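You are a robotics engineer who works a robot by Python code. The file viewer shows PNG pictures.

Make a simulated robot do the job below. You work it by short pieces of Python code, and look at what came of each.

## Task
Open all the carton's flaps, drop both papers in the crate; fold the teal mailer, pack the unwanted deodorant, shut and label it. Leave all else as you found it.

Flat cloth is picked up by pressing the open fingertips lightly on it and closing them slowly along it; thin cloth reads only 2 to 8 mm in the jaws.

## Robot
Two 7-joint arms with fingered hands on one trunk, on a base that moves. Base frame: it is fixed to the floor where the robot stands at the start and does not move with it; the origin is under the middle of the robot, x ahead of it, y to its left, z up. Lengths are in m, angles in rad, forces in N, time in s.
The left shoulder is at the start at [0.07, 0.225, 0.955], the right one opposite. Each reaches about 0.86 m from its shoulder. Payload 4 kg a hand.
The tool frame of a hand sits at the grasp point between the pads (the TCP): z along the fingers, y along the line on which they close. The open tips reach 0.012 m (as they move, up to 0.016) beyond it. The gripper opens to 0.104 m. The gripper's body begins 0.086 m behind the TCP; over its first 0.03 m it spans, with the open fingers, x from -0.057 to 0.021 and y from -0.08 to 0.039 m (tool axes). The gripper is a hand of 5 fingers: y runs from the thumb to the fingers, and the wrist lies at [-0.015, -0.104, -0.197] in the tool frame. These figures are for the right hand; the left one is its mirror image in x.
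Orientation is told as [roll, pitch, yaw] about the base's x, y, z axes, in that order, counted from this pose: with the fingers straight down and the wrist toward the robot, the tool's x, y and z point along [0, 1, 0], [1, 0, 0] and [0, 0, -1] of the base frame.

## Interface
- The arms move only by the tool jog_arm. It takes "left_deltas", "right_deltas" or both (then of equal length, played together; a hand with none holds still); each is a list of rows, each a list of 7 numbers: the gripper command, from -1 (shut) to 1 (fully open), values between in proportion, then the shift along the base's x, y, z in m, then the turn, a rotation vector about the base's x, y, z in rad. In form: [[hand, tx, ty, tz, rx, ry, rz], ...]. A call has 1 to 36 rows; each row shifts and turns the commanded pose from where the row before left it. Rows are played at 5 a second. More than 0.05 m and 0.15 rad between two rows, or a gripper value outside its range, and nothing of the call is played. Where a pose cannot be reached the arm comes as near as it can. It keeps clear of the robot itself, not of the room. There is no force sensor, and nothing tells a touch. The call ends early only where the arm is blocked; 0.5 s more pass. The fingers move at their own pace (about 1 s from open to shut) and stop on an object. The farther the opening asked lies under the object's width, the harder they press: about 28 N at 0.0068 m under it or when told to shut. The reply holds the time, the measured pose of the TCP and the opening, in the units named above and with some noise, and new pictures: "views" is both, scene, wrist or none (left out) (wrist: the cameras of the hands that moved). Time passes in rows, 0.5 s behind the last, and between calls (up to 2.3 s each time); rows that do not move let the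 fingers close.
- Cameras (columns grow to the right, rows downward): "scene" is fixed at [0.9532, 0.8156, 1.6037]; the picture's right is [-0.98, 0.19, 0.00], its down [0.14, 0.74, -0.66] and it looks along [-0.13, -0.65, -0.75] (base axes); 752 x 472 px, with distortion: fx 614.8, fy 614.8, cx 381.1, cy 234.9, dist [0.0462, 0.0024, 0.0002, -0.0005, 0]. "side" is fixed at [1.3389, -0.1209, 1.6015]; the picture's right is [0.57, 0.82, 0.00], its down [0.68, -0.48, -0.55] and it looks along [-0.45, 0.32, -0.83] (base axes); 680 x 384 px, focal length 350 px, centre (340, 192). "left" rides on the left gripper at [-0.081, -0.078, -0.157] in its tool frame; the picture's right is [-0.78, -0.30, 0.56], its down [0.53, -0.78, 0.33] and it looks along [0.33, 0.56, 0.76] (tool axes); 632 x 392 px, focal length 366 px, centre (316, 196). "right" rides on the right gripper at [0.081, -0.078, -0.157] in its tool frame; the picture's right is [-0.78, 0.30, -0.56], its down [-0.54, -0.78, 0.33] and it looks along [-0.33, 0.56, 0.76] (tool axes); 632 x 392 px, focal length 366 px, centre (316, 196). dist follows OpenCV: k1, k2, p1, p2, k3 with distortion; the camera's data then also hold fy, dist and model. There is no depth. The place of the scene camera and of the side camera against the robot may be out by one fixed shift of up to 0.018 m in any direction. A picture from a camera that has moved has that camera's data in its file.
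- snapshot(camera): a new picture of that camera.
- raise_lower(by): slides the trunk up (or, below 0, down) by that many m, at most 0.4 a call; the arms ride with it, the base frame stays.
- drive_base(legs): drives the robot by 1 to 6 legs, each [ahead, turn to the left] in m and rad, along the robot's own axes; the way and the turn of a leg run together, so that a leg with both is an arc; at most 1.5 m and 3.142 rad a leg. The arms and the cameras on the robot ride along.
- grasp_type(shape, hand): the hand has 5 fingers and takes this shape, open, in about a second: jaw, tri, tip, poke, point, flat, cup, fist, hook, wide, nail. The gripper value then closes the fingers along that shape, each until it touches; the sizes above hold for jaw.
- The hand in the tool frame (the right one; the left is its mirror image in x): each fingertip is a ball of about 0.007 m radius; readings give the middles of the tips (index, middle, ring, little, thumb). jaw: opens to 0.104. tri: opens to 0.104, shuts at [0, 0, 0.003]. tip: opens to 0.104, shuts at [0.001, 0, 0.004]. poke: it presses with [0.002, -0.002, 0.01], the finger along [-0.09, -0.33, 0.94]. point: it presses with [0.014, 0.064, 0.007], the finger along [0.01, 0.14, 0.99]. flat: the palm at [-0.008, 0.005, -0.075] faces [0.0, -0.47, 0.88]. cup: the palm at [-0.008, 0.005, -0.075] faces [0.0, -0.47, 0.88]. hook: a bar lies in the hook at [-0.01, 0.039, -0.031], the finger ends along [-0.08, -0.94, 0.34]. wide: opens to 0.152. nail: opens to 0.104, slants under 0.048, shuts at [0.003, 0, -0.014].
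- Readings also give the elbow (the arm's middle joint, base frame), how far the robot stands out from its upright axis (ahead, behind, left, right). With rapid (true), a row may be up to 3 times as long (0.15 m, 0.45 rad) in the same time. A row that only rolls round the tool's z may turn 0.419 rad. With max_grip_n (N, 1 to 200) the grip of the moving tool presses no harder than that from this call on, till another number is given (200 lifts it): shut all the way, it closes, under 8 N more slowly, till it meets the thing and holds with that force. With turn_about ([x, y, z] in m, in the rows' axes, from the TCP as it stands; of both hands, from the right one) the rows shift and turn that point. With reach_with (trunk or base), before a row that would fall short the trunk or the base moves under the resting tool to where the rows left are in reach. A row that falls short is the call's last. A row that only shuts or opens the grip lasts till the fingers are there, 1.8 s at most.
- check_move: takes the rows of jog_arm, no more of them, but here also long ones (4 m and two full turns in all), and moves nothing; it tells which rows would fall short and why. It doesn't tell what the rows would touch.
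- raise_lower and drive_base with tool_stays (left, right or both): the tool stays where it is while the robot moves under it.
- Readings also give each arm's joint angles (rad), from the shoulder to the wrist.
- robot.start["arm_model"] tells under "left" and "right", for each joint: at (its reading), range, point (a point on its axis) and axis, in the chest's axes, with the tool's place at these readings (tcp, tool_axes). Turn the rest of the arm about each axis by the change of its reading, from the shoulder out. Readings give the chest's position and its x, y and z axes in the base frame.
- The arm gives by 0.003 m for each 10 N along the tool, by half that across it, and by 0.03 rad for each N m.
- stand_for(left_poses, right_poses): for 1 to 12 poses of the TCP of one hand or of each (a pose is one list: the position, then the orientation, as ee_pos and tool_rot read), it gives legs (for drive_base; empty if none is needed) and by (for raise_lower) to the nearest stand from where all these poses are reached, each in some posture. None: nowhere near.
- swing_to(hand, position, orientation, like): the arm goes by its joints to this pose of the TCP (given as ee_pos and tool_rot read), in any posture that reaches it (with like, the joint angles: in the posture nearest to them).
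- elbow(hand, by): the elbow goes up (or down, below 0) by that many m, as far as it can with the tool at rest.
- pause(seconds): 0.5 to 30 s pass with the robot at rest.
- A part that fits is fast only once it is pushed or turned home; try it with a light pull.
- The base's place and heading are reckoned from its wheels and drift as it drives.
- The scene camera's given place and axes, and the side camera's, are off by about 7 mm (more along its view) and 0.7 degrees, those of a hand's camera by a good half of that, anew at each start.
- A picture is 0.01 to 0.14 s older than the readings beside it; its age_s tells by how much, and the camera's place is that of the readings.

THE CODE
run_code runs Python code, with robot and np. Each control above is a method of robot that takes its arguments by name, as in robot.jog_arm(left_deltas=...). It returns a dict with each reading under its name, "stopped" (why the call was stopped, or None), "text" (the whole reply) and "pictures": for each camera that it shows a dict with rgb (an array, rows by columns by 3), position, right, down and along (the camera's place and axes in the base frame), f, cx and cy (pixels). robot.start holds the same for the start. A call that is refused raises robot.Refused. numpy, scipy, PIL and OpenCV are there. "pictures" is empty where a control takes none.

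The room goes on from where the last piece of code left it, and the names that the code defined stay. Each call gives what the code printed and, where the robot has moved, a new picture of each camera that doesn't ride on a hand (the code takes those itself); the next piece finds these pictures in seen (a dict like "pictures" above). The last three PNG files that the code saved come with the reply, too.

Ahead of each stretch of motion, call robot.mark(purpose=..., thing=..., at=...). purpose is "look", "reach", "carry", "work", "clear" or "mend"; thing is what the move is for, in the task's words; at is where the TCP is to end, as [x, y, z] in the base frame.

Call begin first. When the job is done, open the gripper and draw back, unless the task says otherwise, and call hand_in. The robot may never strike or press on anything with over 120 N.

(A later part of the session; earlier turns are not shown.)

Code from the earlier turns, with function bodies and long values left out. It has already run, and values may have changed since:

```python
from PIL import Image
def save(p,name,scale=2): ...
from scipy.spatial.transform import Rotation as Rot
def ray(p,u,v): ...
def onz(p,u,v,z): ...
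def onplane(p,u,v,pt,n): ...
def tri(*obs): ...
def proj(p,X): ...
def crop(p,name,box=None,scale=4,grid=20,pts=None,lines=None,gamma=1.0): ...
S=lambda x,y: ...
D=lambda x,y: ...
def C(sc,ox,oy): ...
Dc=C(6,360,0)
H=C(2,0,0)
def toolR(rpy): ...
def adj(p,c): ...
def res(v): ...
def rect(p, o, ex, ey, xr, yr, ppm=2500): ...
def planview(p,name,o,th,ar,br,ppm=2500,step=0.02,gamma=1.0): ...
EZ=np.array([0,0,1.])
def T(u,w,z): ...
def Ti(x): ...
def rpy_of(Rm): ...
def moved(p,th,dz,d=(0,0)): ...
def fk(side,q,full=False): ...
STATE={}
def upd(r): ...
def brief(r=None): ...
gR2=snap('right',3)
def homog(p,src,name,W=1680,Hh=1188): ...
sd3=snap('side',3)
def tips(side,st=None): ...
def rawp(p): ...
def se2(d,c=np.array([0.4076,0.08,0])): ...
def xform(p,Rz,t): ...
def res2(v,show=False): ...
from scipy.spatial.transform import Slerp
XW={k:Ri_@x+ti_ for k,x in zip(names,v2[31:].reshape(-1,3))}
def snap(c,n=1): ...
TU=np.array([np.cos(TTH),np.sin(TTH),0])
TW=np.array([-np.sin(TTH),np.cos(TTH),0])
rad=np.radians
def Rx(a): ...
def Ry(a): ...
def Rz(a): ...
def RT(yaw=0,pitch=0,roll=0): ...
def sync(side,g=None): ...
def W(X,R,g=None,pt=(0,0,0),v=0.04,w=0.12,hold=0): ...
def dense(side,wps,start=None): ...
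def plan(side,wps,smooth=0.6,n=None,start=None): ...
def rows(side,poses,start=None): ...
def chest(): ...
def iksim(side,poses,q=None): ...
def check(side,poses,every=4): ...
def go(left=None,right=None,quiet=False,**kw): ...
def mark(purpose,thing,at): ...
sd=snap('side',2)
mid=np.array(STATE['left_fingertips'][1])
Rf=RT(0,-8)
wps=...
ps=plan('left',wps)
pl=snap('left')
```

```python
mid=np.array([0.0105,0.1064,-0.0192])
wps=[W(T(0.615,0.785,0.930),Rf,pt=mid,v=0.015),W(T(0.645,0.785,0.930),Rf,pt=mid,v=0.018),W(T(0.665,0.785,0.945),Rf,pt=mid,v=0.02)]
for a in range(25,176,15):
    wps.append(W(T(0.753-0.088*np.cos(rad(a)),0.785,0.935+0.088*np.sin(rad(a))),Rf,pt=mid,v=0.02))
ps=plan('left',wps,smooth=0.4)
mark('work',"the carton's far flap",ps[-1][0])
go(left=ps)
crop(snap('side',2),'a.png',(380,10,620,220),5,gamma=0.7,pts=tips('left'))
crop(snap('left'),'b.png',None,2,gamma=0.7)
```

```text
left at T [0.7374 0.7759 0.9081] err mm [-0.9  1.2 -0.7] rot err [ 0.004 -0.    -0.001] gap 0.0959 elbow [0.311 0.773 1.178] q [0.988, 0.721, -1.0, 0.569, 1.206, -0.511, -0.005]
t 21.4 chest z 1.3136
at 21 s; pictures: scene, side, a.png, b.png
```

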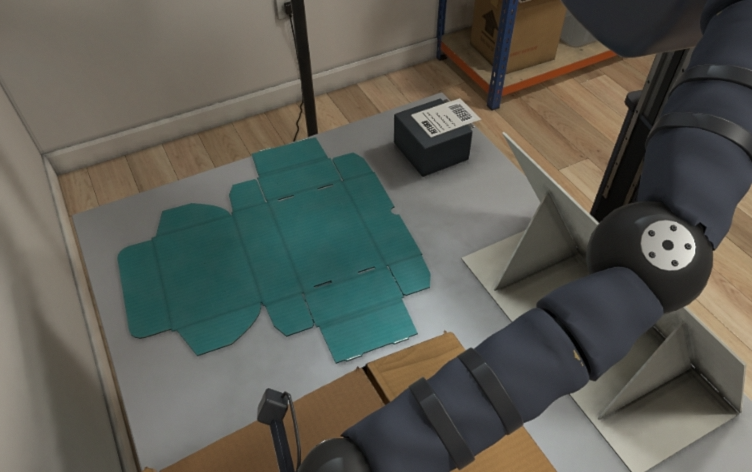

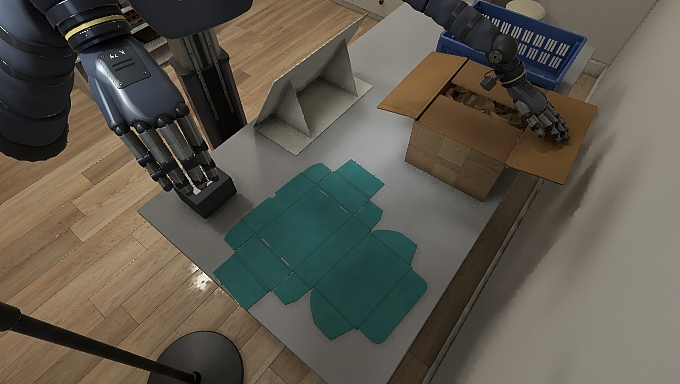

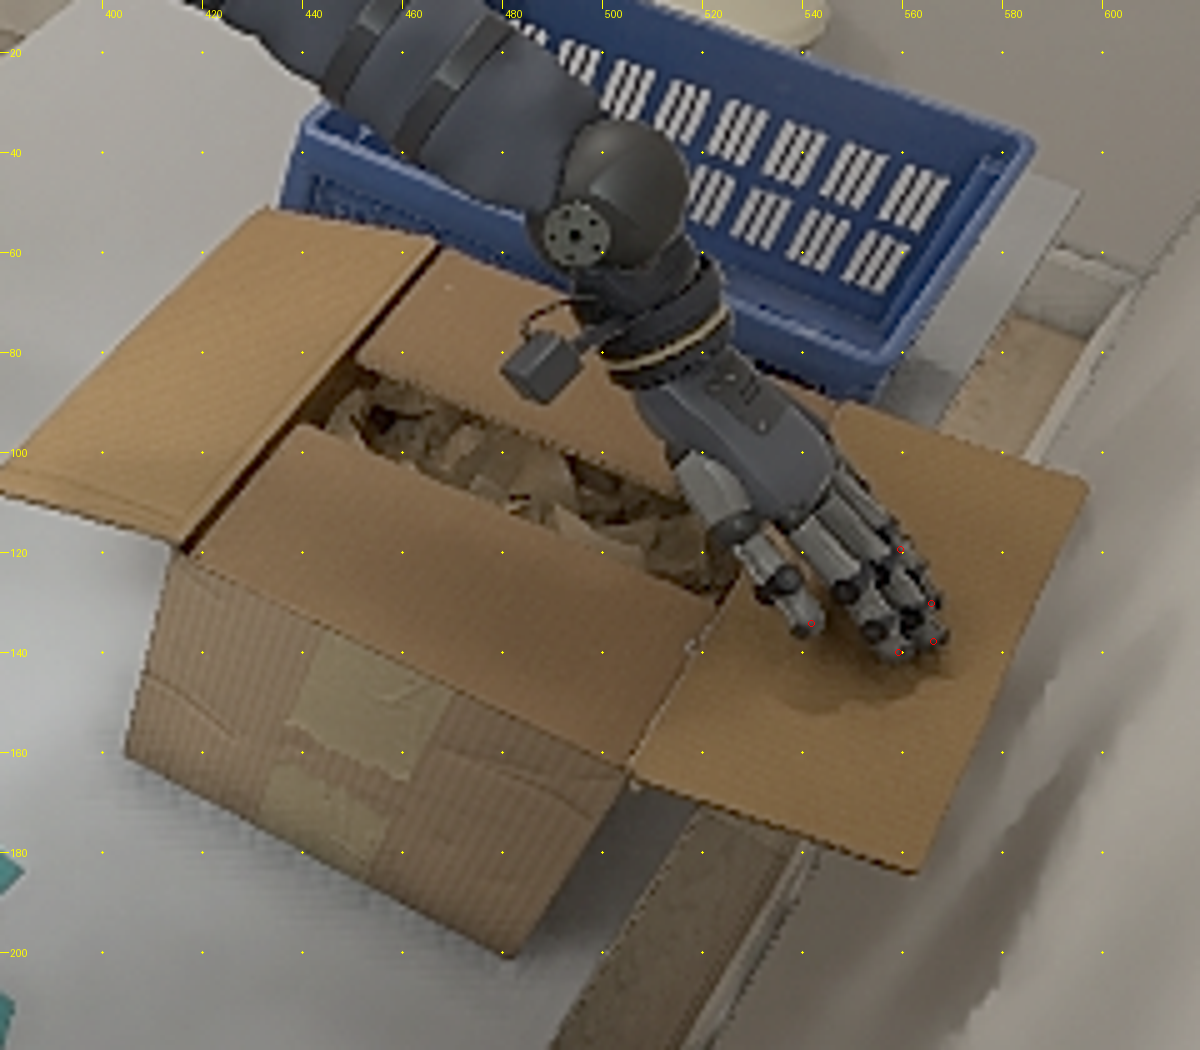

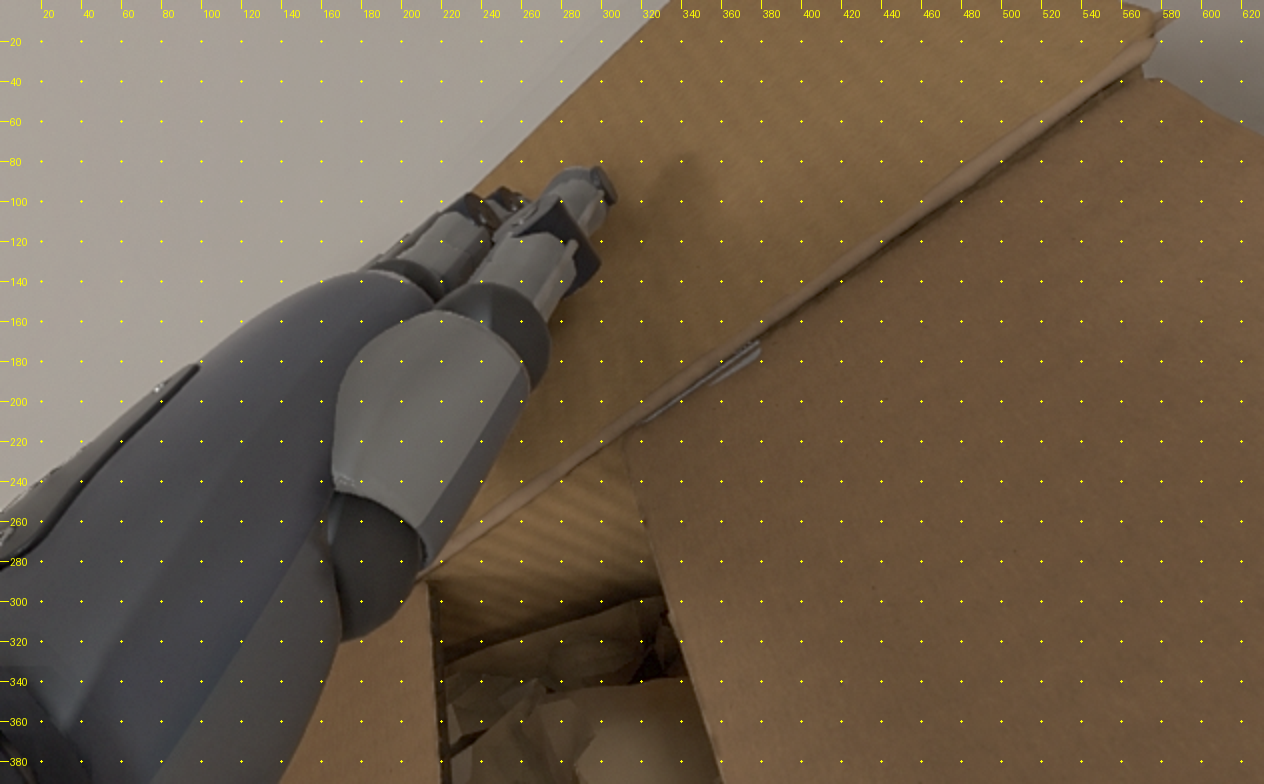

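```python
pl2=snap('left')
print('paper at far wall',Ti(onplane(pl2,*H(560,620),T(0.749,0,0),TU)), 'gap edges',Ti(onz(pl2,*H(428,583),0.926)),Ti(onz(pl2,*H(622,440),0.926)))
def Rdir(f_tool,n_tool,f,n):
    def fr(a,b):
        a=np.array(a,float); a/=np.linalg.norm(a); b=np.array(b,float); b=b-a*(a@b); b/=np.linalg.norm(b); return np.stack([a,b,np.cross(a,b)],1)
    return fr(f,n)@fr(f_tool,n_tool).T
def Tv(u,w,z): return u*TU+w*TW+z*EZ
def chop(cu,cw): return Rdir((0,0.82,0.57),(0,0.57,-0.82),Tv(cu,cw,-1),Tv(0,1,cw))
Rr=chop(0.5,-1.15)
Rmid=Slerp([0,1],Rot.from_matrix([Rf,Rr]))
wps=[W(T(0.78,0.785,1.02),Rmid(0.12).as_matrix(),pt=mid),W(T(0.67,0.79,1.02),Rmid(0.65).as_matrix(),pt=mid,w=0.14),W(T(0.62,0.79,0.95),Rr,pt=mid,w=0.14)]
ps=plan('left',wps); 
w2=[W(T(0.63,0.737,0.899),Rr,pt=mid,v=0.02)]
for a,r_ in [(0,0.110),(15,0.104),(30,0.098),(45,0.092),(60,0.088),(75,0.088),(90,0.088),(105,0.088),(120,0.088),(135,0.088),(150,0.088),(165,0.088),(180,0.088)]:
    w2.append(W(T(0.63,0.623+r_*np.cos(rad(a)),0.928+r_*np.sin(rad(a))),Rr,pt=mid,v=0.02))
check('left',plan('left',wps+w2))
```

```text
paper at far wall [0.749  0.8321 0.87  ] gap edges [0.7464 0.8322 0.926 ] [0.7503 0.7609 0.926 ]
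0 tcp [0.735 0.774 0.913] elbow [0.307 0.776 1.182] wrist [0.605 0.79  1.095] q [ 0.99  0.73 -1.01  0.6   1.19 -0.53  0.04] err 0.0002
4 tcp [0.664 0.751 1.016] elbow [0.262 0.856 1.224] wrist [0.568 0.807 1.211] q [ 0.99  1.04 -0.95  1.12  1.29 -0.94  0.51] err 0.0000
8 tcp [0.63  0.739 1.062] elbow [0.258 0.863 1.233] wrist [0.568 0.857 1.242] q [ 1.01  1.07 -0.84  1.03  1.62 -1.21  0.68] err 0.0000
12 tcp [0.61  0.75  1.098] elbow [0.255 0.865 1.231] wrist [0.56  0.922 1.233] q [ 0.98  1.07 -0.74  0.84  1.93 -1.41  0.86] err 0.0000
16 tcp [0.608 0.78  1.075] elbow [0.281 0.831 1.213] wrist [0.545 0.982 1.147] q [ 0.99  0.93 -0.68  0.35  2.13 -1.62  0.92] err 0.0000
20 tcp [0.612 0.766 1.027] elbow [0.28  0.813 1.18 ] wrist [0.529 0.967 1.074] q [ 0.87  0.84 -0.57  0.26  2.21 -1.6   1.  ] err 0.0076
24 tcp [0.616 0.733 1.053] elbow [0.258 0.832 1.173] wrist [0.54  0.939 1.097] q [ 0.77  0.9  -0.54  0.56  2.25 -1.48  1.16] err 0.0001
28 tcp [0.616 0.681 1.108] elbow [0.232 0.86  1.178] wrist [0.54  0.887 1.151] q [ 0.66  1.   -0.51  0.98  2.29 -1.28  1.4 ] err 0.0000
32 tcp [0.616 0.606 1.119] elbow [0.233 0.855 1.171] wrist [0.54  0.812 1.162] q [ 0.65  0.98 -0.55  1.2   2.23 -1.09  1.55] err 0.0000
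36 tcp [0.616 0.55  1.069] elbow [0.24  0.828 1.143] wrist [0.54  0.756 1.112] q [ 0.62  0.87 -0.6   1.21  2.17 -0.98  1.53] err 0.0000
39 tcp [0.616 0.542 1.036] elbow [0.241 0.815 1.129] wrist [0.54  0.748 1.079] q [ 0.6   0.81 -0.6   1.14  2.17 -0.97  1.45] err 0.0000
40 rows; left hand would fall short: row 16, 17, 18, 19, 20, 21 (row 16: the arm is stretched; short by 0.008 m and 0.07 rad; another posture of the arm reaches the last pose; with reach_with the robot looks for a place from which the rows are in reach)
left fingertips at the last pose, as now bent (base frame): [[1.053, 0.413, 0.94], [1.04, 0.396, 0.926], [1.016, 0.389, 0.929], [0.987, 0.39, 0.946], [1.055, 0.451, 0.977]]
at 21 s; pictures: scene, side
```

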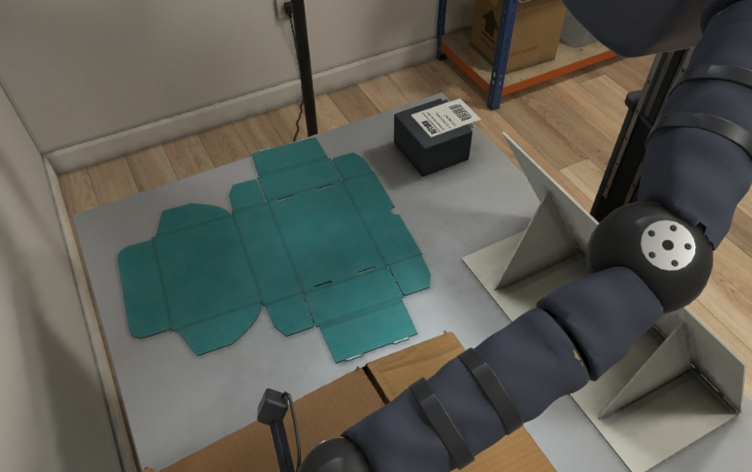

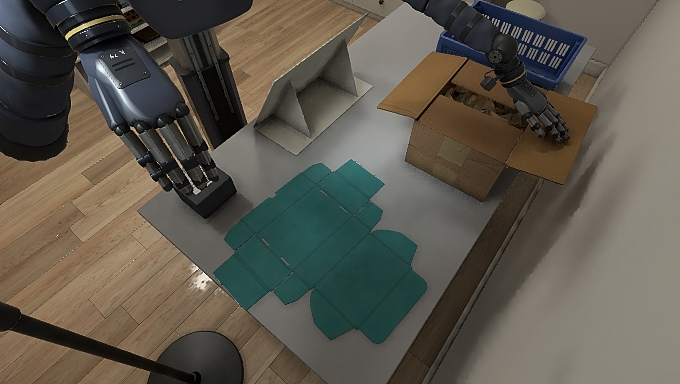

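```python
Rr=chop(0.78,-1.15)
Rmid=Slerp([0,1],Rot.from_matrix([Rf,Rr]))
wps=[W(T(0.77,0.785,1.02),Rmid(0.12).as_matrix(),pt=mid),W(T(0.65,0.79,1.02),Rmid(0.65).as_matrix(),pt=mid,w=0.14),W(T(0.595,0.795,0.948),Rr,pt=mid,w=0.14)]
w2=[W(T(0.61,0.738,0.899),Rr,pt=mid,v=0.02)]
for a,r_ in [(0,0.108),(15,0.103),(30,0.098),(45,0.092),(60,0.088),(75,0.088),(90,0.088),(105,0.088),(120,0.088),(135,0.088),(150,0.088),(165,0.088),(180,0.088)]:
    w2.append(W(T(0.61,0.625+r_*np.cos(rad(a)),0.928+r_*np.sin(rad(a))),Rr,pt=mid,v=0.02))
check('left',plan('left',wps+w2),6)
ps=plan('left',wps)
mark('reach',"the carton's right inner flap",ps[-1][0]); go(left=ps)
sd=snap('side',2)
def flapline(u,a,L=0.128,w0=0.625,w1=0.96): return [T(u,w0,0.93),T(u-L*np.cos(rad(a)),w0,0.93+L*np.sin(rad(a))),T(u-L*np.cos(rad(a)),w1,0.93+L*np.sin(rad(a)))]
crop(sd,'a.png',(380,0,620,220),5,gamma=0.7,pts=tips('left'),lines=[flapline(0.753,a) for a in (120,150,180)])
crop(snap('left'),'b.png',None,2,gamma=0.7)
```

```text
0 tcp [0.735 0.774 0.913] elbow [0.307 0.776 1.182] wrist [0.605 0.79  1.094] q [ 0.99  0.74 -1.01  0.6   1.19 -0.53  0.04] err 0.0002
6 tcp [0.632 0.742 1.034] elbow [0.237 0.878 1.23 ] wrist [0.544 0.832 1.22 ] q [ 0.91  1.13 -0.88  1.21  1.49 -0.98  0.64] err 0.0000
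12 tcp [0.584 0.749 1.093] elbow [0.203 0.903 1.238] wrist [0.512 0.92  1.217] q [ 0.75  1.25 -0.72  1.13  2.12 -1.15  0.88] err 0.0000
18 tcp [0.571 0.793 1.05 ] elbow [0.193 0.891 1.19 ] wrist [0.469 0.989 1.086] q [ 0.48  1.14 -0.62  0.81  2.66 -1.28  0.98] err 0.0000
24 tcp [0.585 0.732 1.049] elbow [0.19  0.89  1.185] wrist [0.481 0.928 1.084] q [ 0.45  1.13 -0.63  1.01  2.66 -1.09  1.06] err 0.0000
30 tcp [0.585 0.645 1.119] elbow [0.184 0.906 1.215] wrist [0.481 0.84  1.153] q [ 0.49  1.23 -0.66  1.42  2.59 -0.8   1.31] err 0.0000
36 tcp [0.585 0.55  1.067] elbow [0.207 0.873 1.172] wrist [0.481 0.745 1.101] q [ 0.54  1.06 -0.78  1.48  2.43 -0.59  1.37] err 0.0000
39 tcp [0.585 0.542 1.033] elbow [0.208 0.86  1.151] wrist [0.481 0.737 1.068] q [ 0.5   0.99 -0.77  1.41  2.44 -0.59  1.29] err 0.0000
40 rows; every row is in reach
left fingertips at the last pose, as now bent (base frame): [[1.03, 0.41, 0.942], [1.02, 0.392, 0.927], [0.997, 0.383, 0.927], [0.967, 0.379, 0.941], [1.024, 0.446, 0.98]]
left at T [0.5704 0.8019 1.0534] err mm [ 0.2  2.3 -0.1] rot err [-0.003 -0.001  0.002] gap 0.0959 elbow [0.187 0.887 1.18 ] q [0.417, 1.112, -0.457, 0.794, 2.566, -1.33, 1.025]
t 25.9 chest z 1.3138
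at 26 s; pictures: scene, side, a.png, b.png
```

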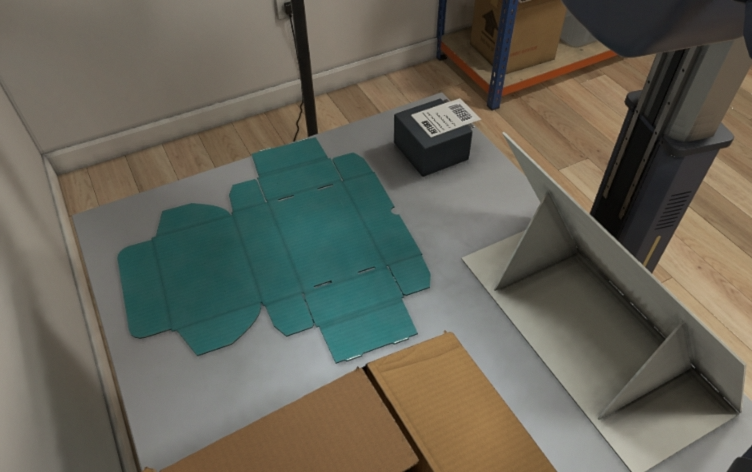

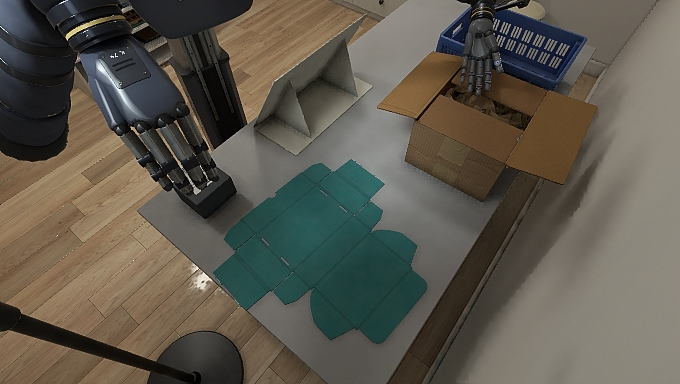

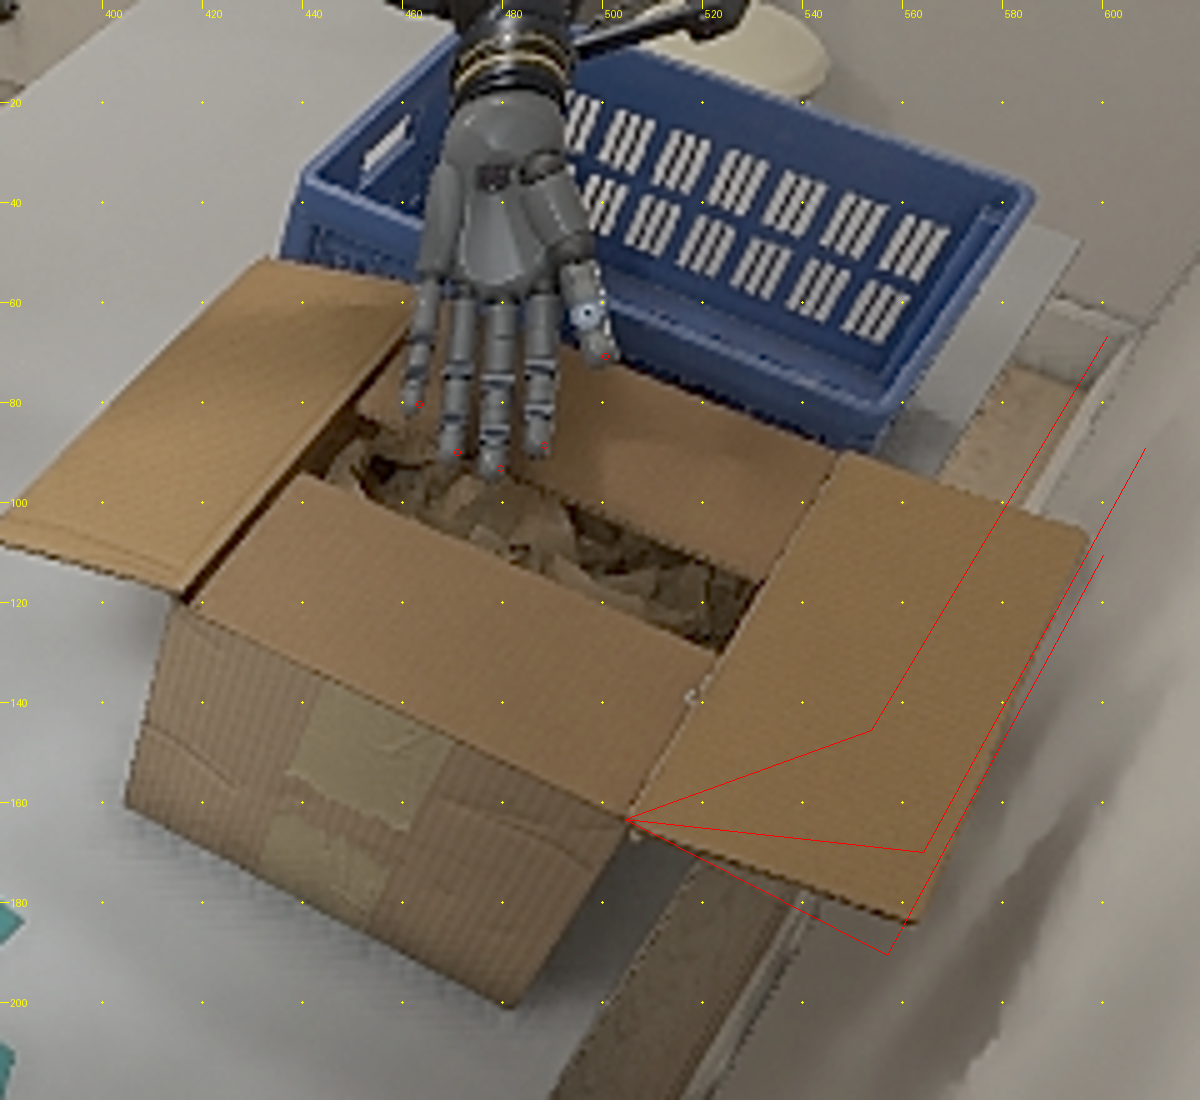

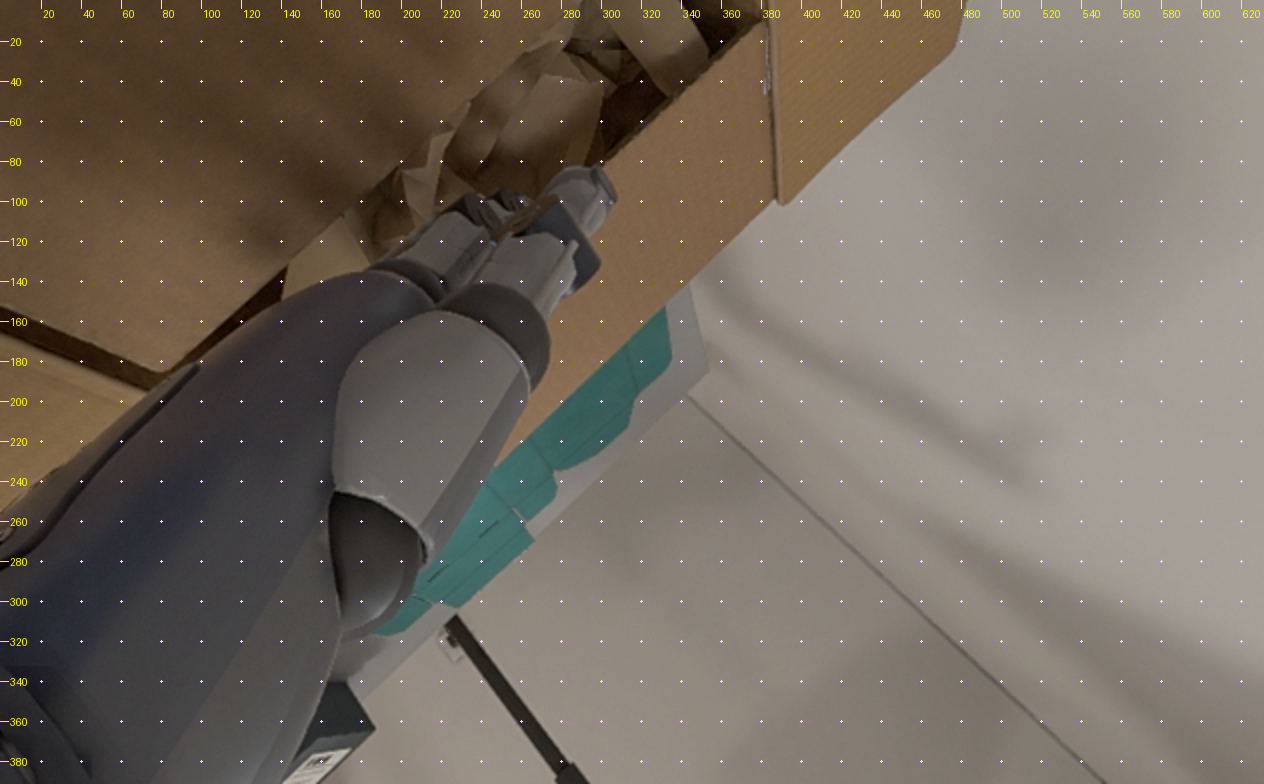

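```python
w2=[W(T(0.61,0.738,0.899),Rr,pt=mid,v=0.02)]
def lean(a): return chop(0.78 if a>-60 else 0.78,np.tan(rad(a)))
def chop2(side_deg,fwd_deg):
    f=Tv(np.sin(rad(fwd_deg)),np.cos(rad(fwd_deg))*np.sin(rad(side_deg)),-np.cos(rad(fwd_deg))*np.cos(rad(side_deg)))
    return Rdir((0,0.82,0.57),(0,0.57,-0.82),f,Tv(0,np.cos(rad(side_deg)),np.sin(rad(side_deg))))
for a,r_,ln in [(0,0.108,-49),(15,0.103,-49),(30,0.098,-49),(45,0.092,-49),(60,0.088,-49),(75,0.088,-48),(90,0.088,-46),(105,0.088,-43),(120,0.088,-39),(135,0.088,-34),(150,0.088,-28),(165,0.088,-22),(180,0.088,-16),(190,0.088,-12)]:
    w2.append(W(T(0.61,0.625+r_*np.cos(rad(a)),0.928+r_*np.sin(rad(a))),chop2(ln,27),pt=mid,v=0.02))
ps=plan('left',w2,smooth=0.4); check('left',ps,6)
mark('work',"the carton's right inner flap",ps[-1][0]); go(left=ps)
sd=snap('side',2)
crop(sd,'a.png',(360,0,620,220),5,gamma=0.7,pts=np.r_[tips('left'),[XW['cNR'],XW['cFR']]])
```

```text
0 tcp [0.57  0.796 1.05 ] elbow [0.19  0.887 1.178] wrist [0.467 0.991 1.085] q [ 0.42  1.1  -0.46  0.8   2.56 -1.32  1.03] err 0.0001
6 tcp [0.585 0.734 1.045] elbow [0.188 0.883 1.169] wrist [0.481 0.929 1.079] q [ 0.4   1.08 -0.48  0.99  2.54 -1.13  1.1 ] err 0.0000
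12 tcp [0.585 0.65  1.118] elbow [0.18  0.903 1.203] wrist [0.481 0.845 1.156] q [ 0.41  1.2  -0.52  1.41  2.47 -0.84  1.38] err 0.0000
18 tcp [0.585 0.516 1.071] elbow [0.235 0.871 1.207] wrist [0.481 0.685 1.174] q [ 0.81  1.09 -0.99  1.66  1.64 -0.62  2.1 ] err 0.0000
22 tcp [0.585 0.479 1.   ] elbow [0.267 0.834 1.19 ] wrist [0.481 0.614 1.145] q [ 0.9   0.94 -1.15  1.64  1.16 -0.75  2.41] err 0.0001
23 rows; every row is in reach
left fingertips at the last pose, as now bent (base frame): [[1.033, 0.4, 0.933], [1.02, 0.392, 0.913], [0.997, 0.384, 0.911], [0.969, 0.372, 0.925], [1.036, 0.407, 0.985]]
left at T [0.5838 0.4791 0.9992] err mm [-1.   0.2 -0.7] rot err [-0.002  0.005 -0.002] gap 0.0959 elbow [0.262 0.83  1.177] q [0.819, 0.927, -1.045, 1.639, 1.152, -0.792, 2.375]
t 30.9 chest z 1.3147
at 31 s; pictures: scene, side, a.png
```

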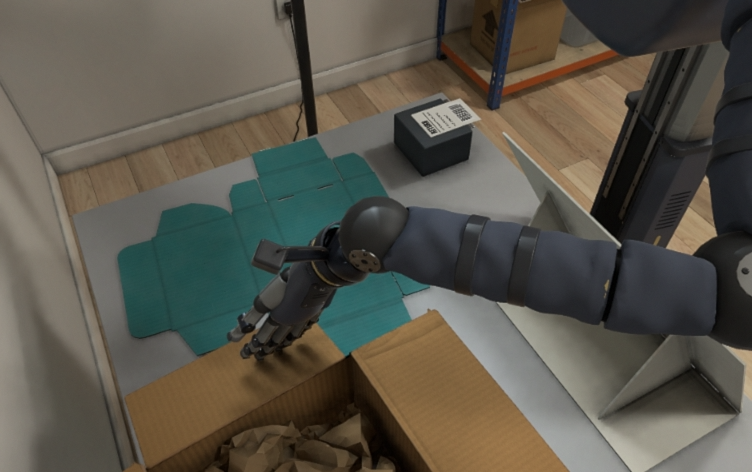

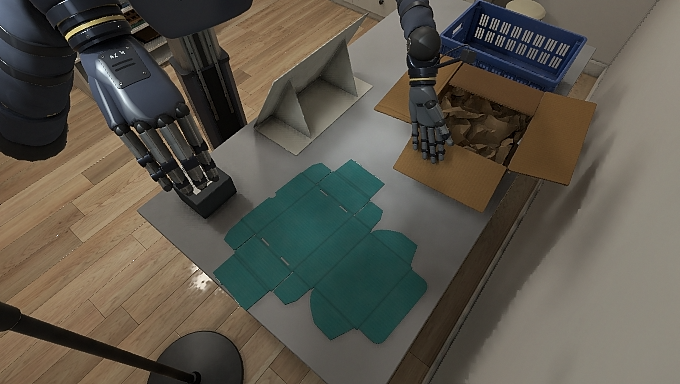

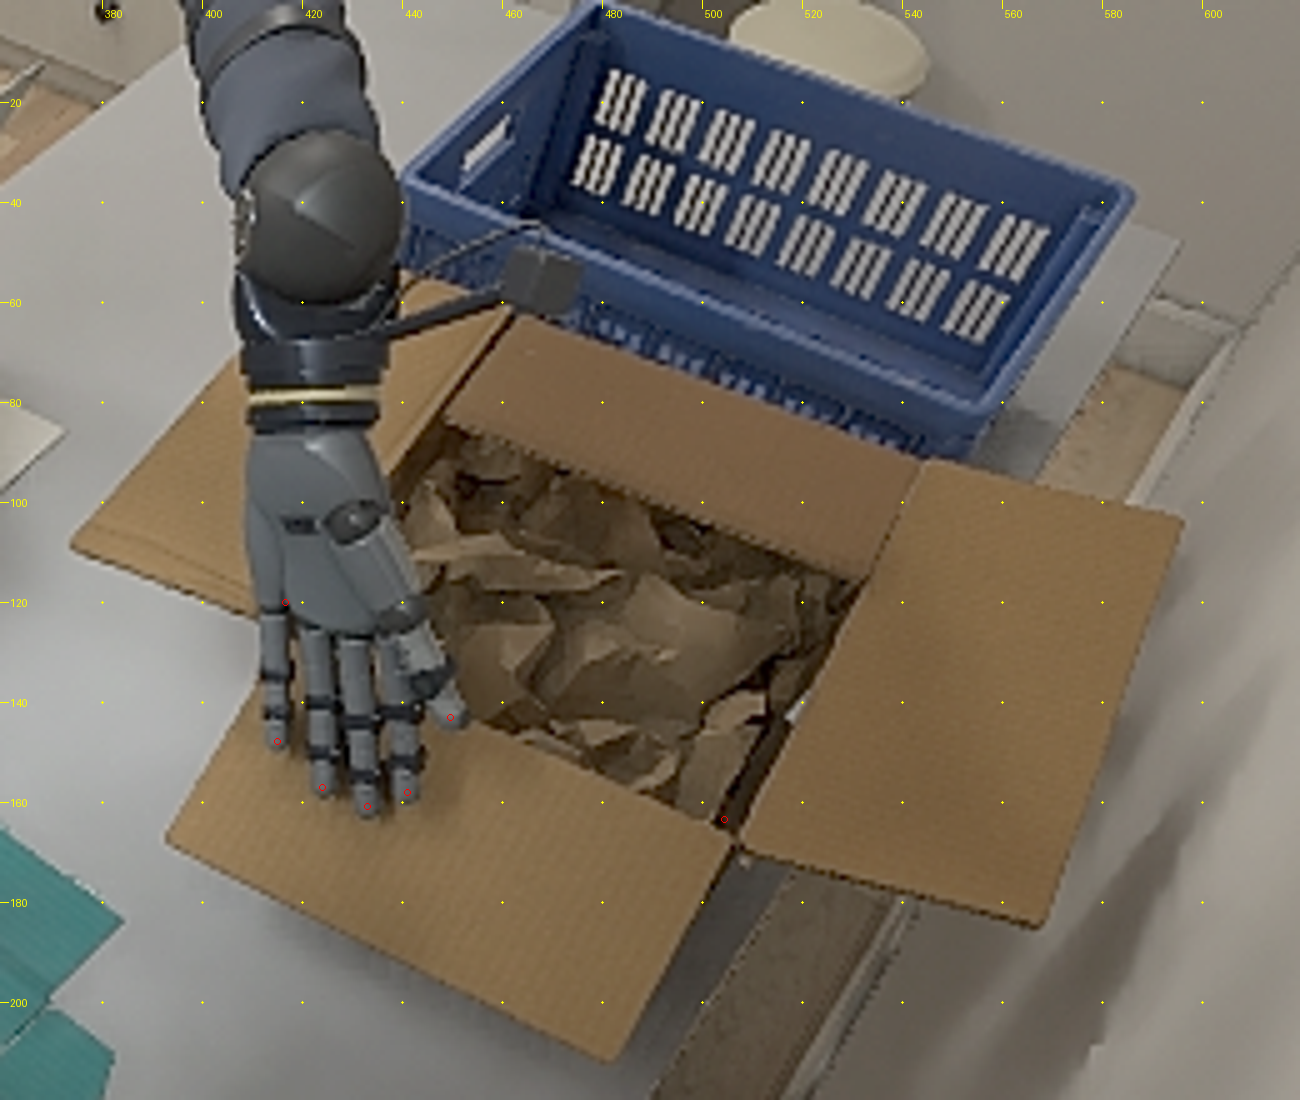

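```python
sc=snap('scene',2)
crop(sc,'a.png',(100,290,580,472),3.3,gamma=0.8)
E=C(5,360,0)
for n,xy in dict(FR=(735,845),FL=(922,460),NL=(513,317),Lmin_n=(445,422),Lmin_f=(866,580)).items(): print(n,Ti(onz(sd,*E(*xy),0.928)))
print('Rflap far corner',Ti(tri((sd,*E(610,1062)),(sc,126,396))[0]))
print('NR',Ti(onz(sc,351,356,0.927)))
print('near flap corner',Ti(tri((sd,*E(70,545)),(sc,439,312))[0]))
```

```text
FR [0.763  0.6153 0.928 ]
FL [0.7322 0.9438 0.928 ]
NL [0.4878 0.9164 0.928 ]
Lmin_n [0.5024 0.8039 0.928 ]
Lmin_f [0.7439 0.8301 0.928 ]
Rflap far corner [0.77   0.4989 0.8835]
NR [0.5137 0.6031 0.927 ]
near flap corner [0.3839 0.5944 0.9181]
at 31 s; pictures: a.png
```

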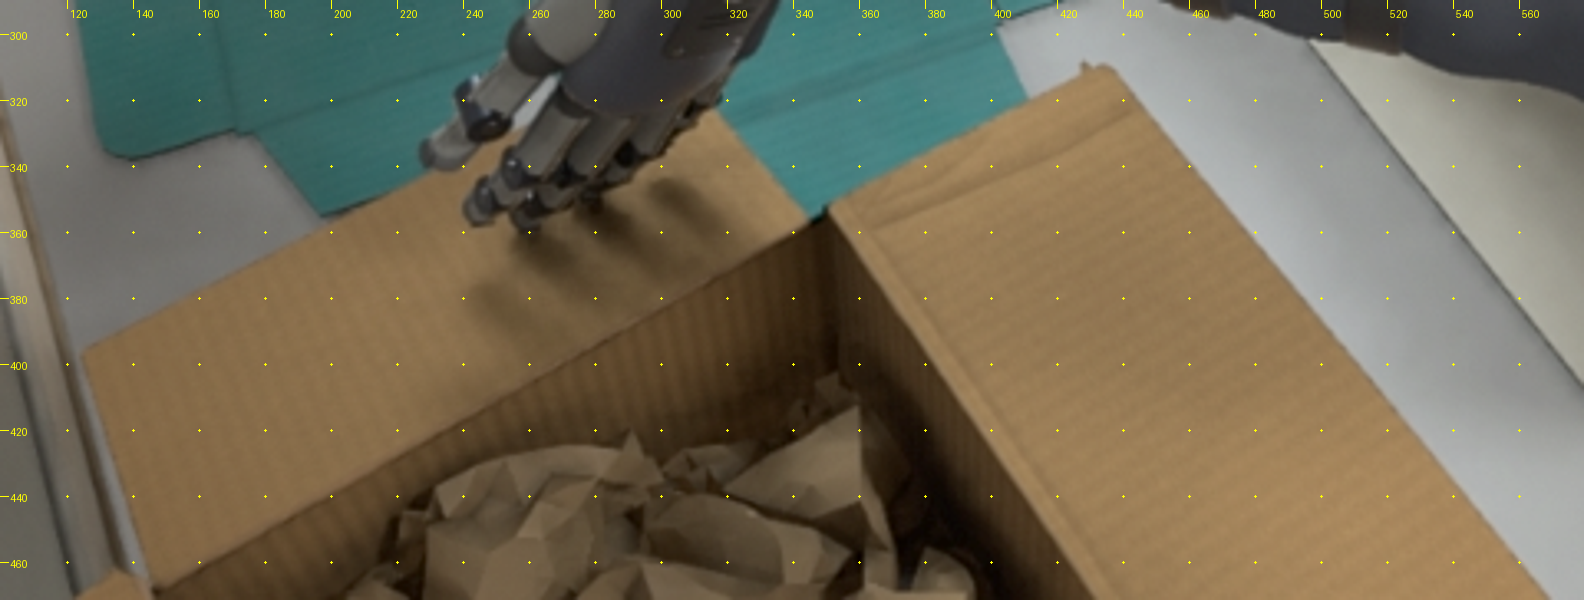

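```python
Sg=C(3.3,100,290)
print('FR',tri((sd,*E(735,845)),(sc,*Sg(153,590))), Ti(tri((sd,*E(735,845)),(sc,*Sg(153,590)))[0]))
x,e=tri((sd,*E(610,1062)),(sc,*Sg(83,352))); print('Rflap far',Ti(x),e)
x,e=tri((sd,*E(70,545)),(sc,*Sg(1113,68))); print('nearflap',Ti(x),e)
pl=snap('left',2); crop(pl,'a.png',None,2,gamma=0.7)
sd2=snap('side',2); sc2=snap('scene',2)
print(np.abs(sd2['rgb'].astype(int)-sd['rgb']).max())
a=np.concatenate([sd3['rgb'][0:230,360:620],sd2['rgb'][0:230,360:620]],1); Image.fromarray(a).resize((1560,690),Image.BICUBIC).save('b.png')
```

```text
FR (array([1.1442, 0.5126, 0.9243]), [0.0002885281877732387, 0.0002885281877728257]) [0.7632 0.6189 0.9243]
Rflap far [0.7707 0.4987 0.884 ] [0.0009261190820815889, 0.0009261190820820883]
nearflap [0.3857 0.5919 0.9207] [0.0005625940971501047, 0.0005625940971503891]
4
at 31 s; pictures: a.png, b.png
```

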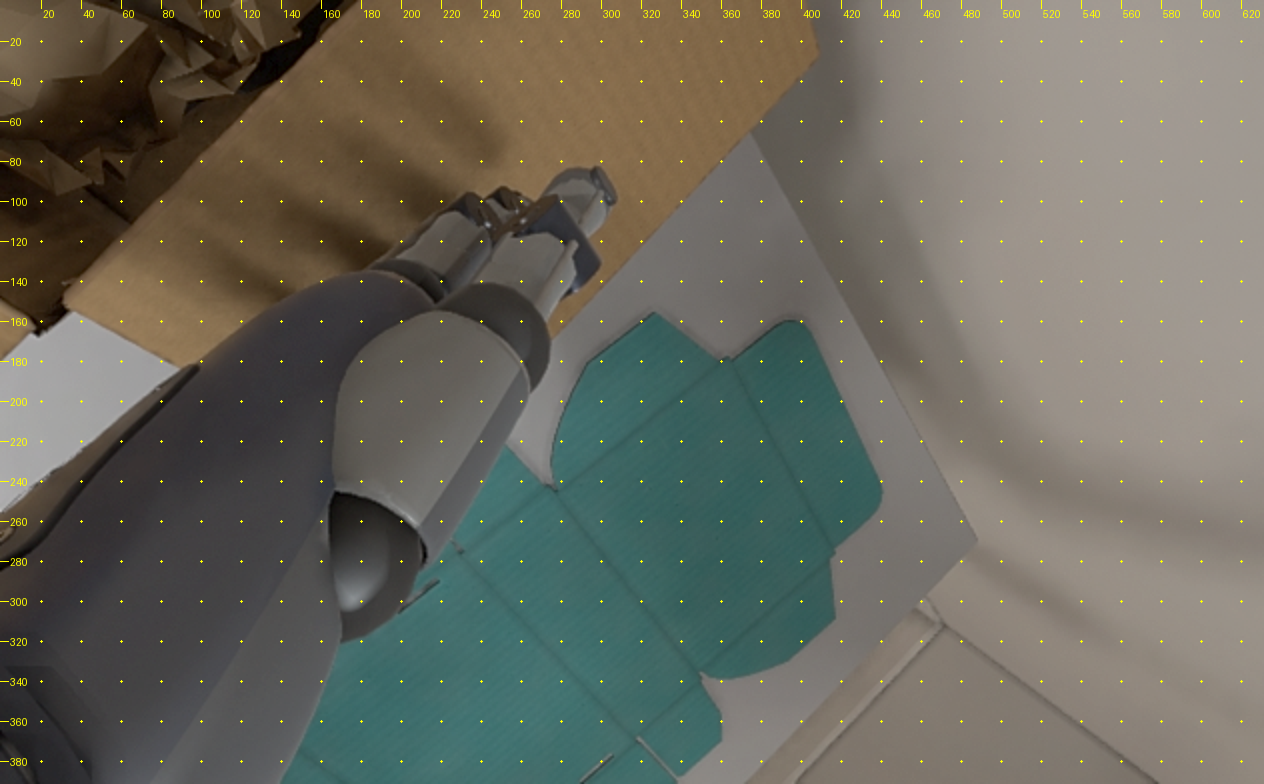

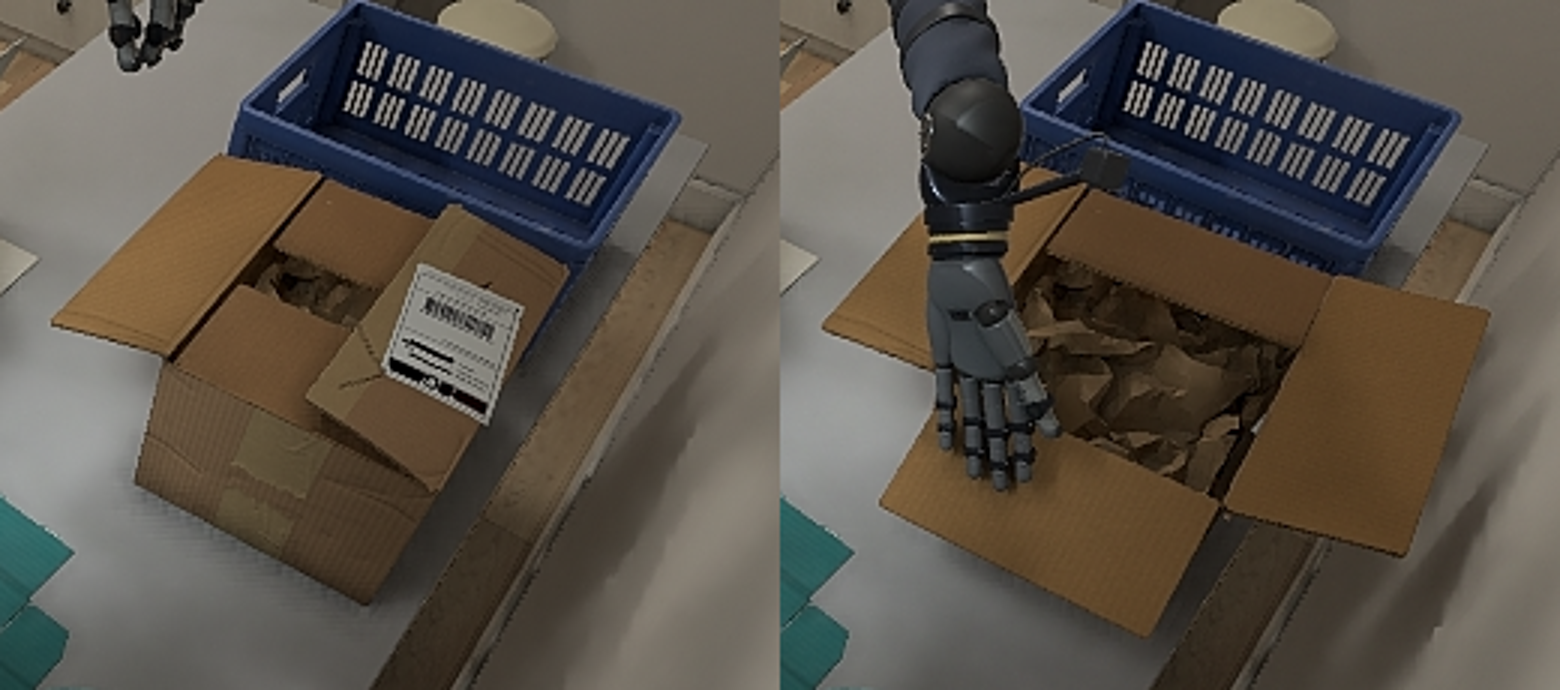

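```python
ps=plan('left',[W(T(0.61,0.543,0.905),chop2(-9,27),pt=mid,v=0.006)],smooth=0.3)
mark('work',"the carton's right inner flap",ps[-1][0]); go(left=ps)
sd4=snap('side',2); sc4=snap('scene',2)
def flick(a,b,box,name,scale=4):
    A=a['rgb'][box[1]:box[3],box[0]:box[2]].mean(2); B=b['rgb'][box[1]:box[3],box[0]:box[2]].mean(2)
    im=np.stack([A,B,B],2); im=(255*(im/255)**0.7).astype(np.uint8)
    Image.fromarray(im).resize((im.shape[1]*scale,im.shape[0]*scale),Image.BICUBIC).save(name)
flick(sd2,sd4,(360,0,620,230),'a.png',5); flick(sc2,sc4,(100,290,580,472),'b.png',3)
```

```text
left at T [0.5842 0.4799 0.9882] err mm [-0.8  0.9 -0.7] rot err [ 0.001  0.003 -0.004] gap 0.0959 elbow [0.265 0.827 1.175] q [0.826, 0.909, -1.061, 1.634, 1.093, -0.827, 2.398]
t 31.8 chest z 1.3147
at 32 s; pictures: scene, side, a.png, b.png
```

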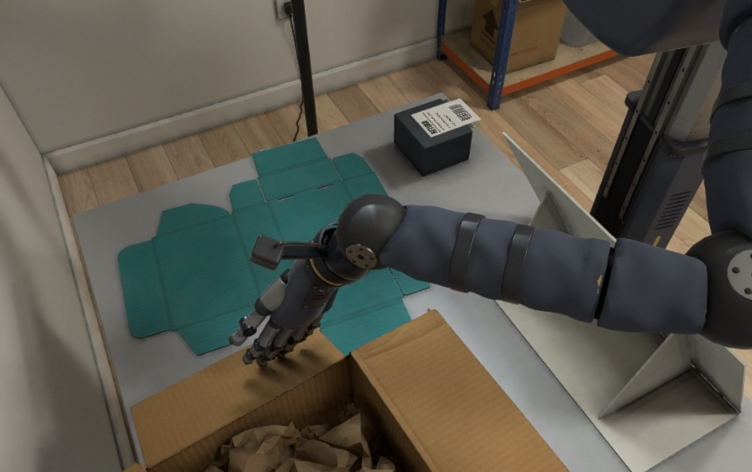

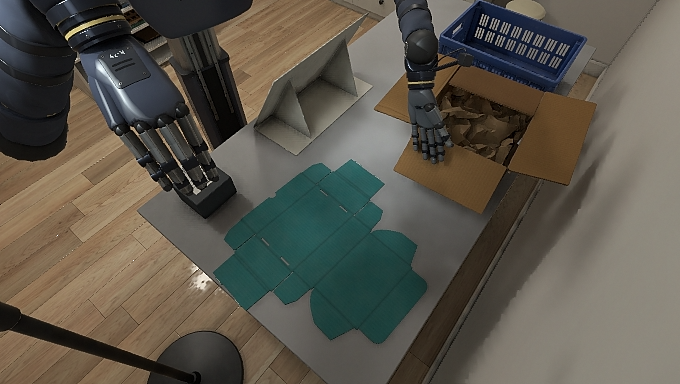

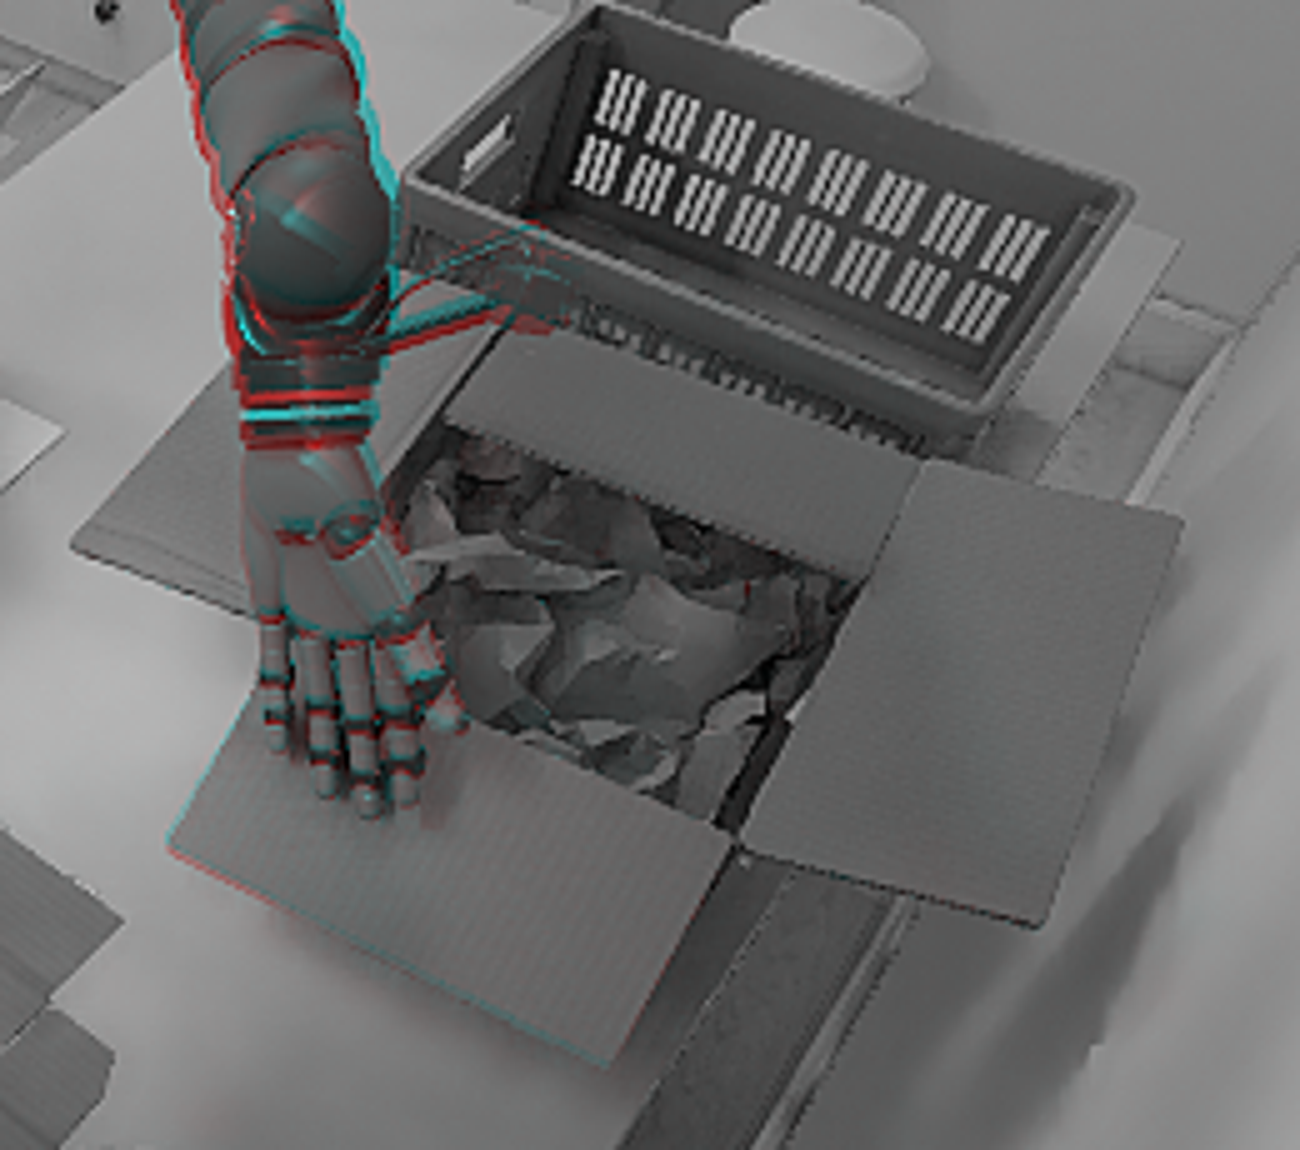

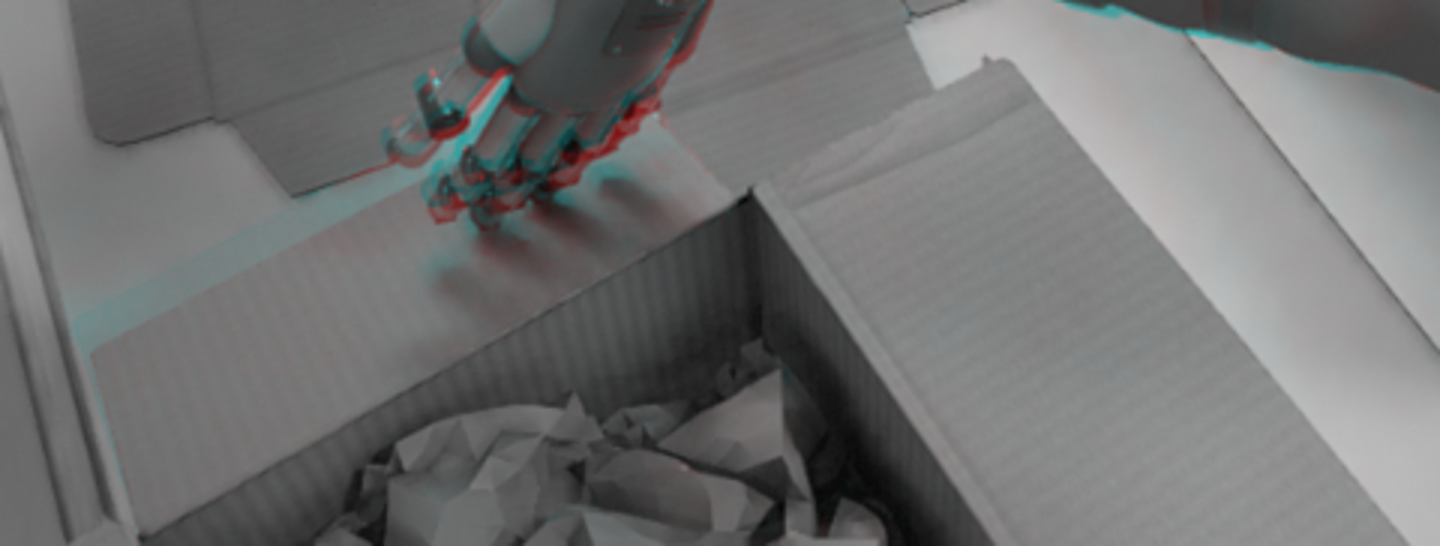

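```python
w2=[W(T(0.61,0.609+0.082*np.cos(rad(a)),0.926+0.082*np.sin(rad(a))),chop2(ln,27),pt=mid,v=0.012) for a,ln in [(205,-4),(215,2)]]
ps=plan('left',w2,smooth=0.3)
mark('work',"the carton's right inner flap",ps[-1][0]); go(left=ps)
sd5=snap('side',2); sc5=snap('scene',2)
flick(sd4,sd5,(360,0,620,230),'a.png',4); flick(sc4,sc5,(100,290,580,472),'b.png',3)
```

```text
left at T [0.584  0.4648 0.949 ] err mm [-1.2  1.7 -0.1] rot err [ 0.    -0.     0.002] gap 0.0959 elbow [0.282 0.798 1.162] q [0.853, 0.794, -1.129, 1.587, 0.873, -0.972, 2.494]
t 33.1 chest z 1.3147
at 33 s; pictures: scene, side, a.png, b.png
```

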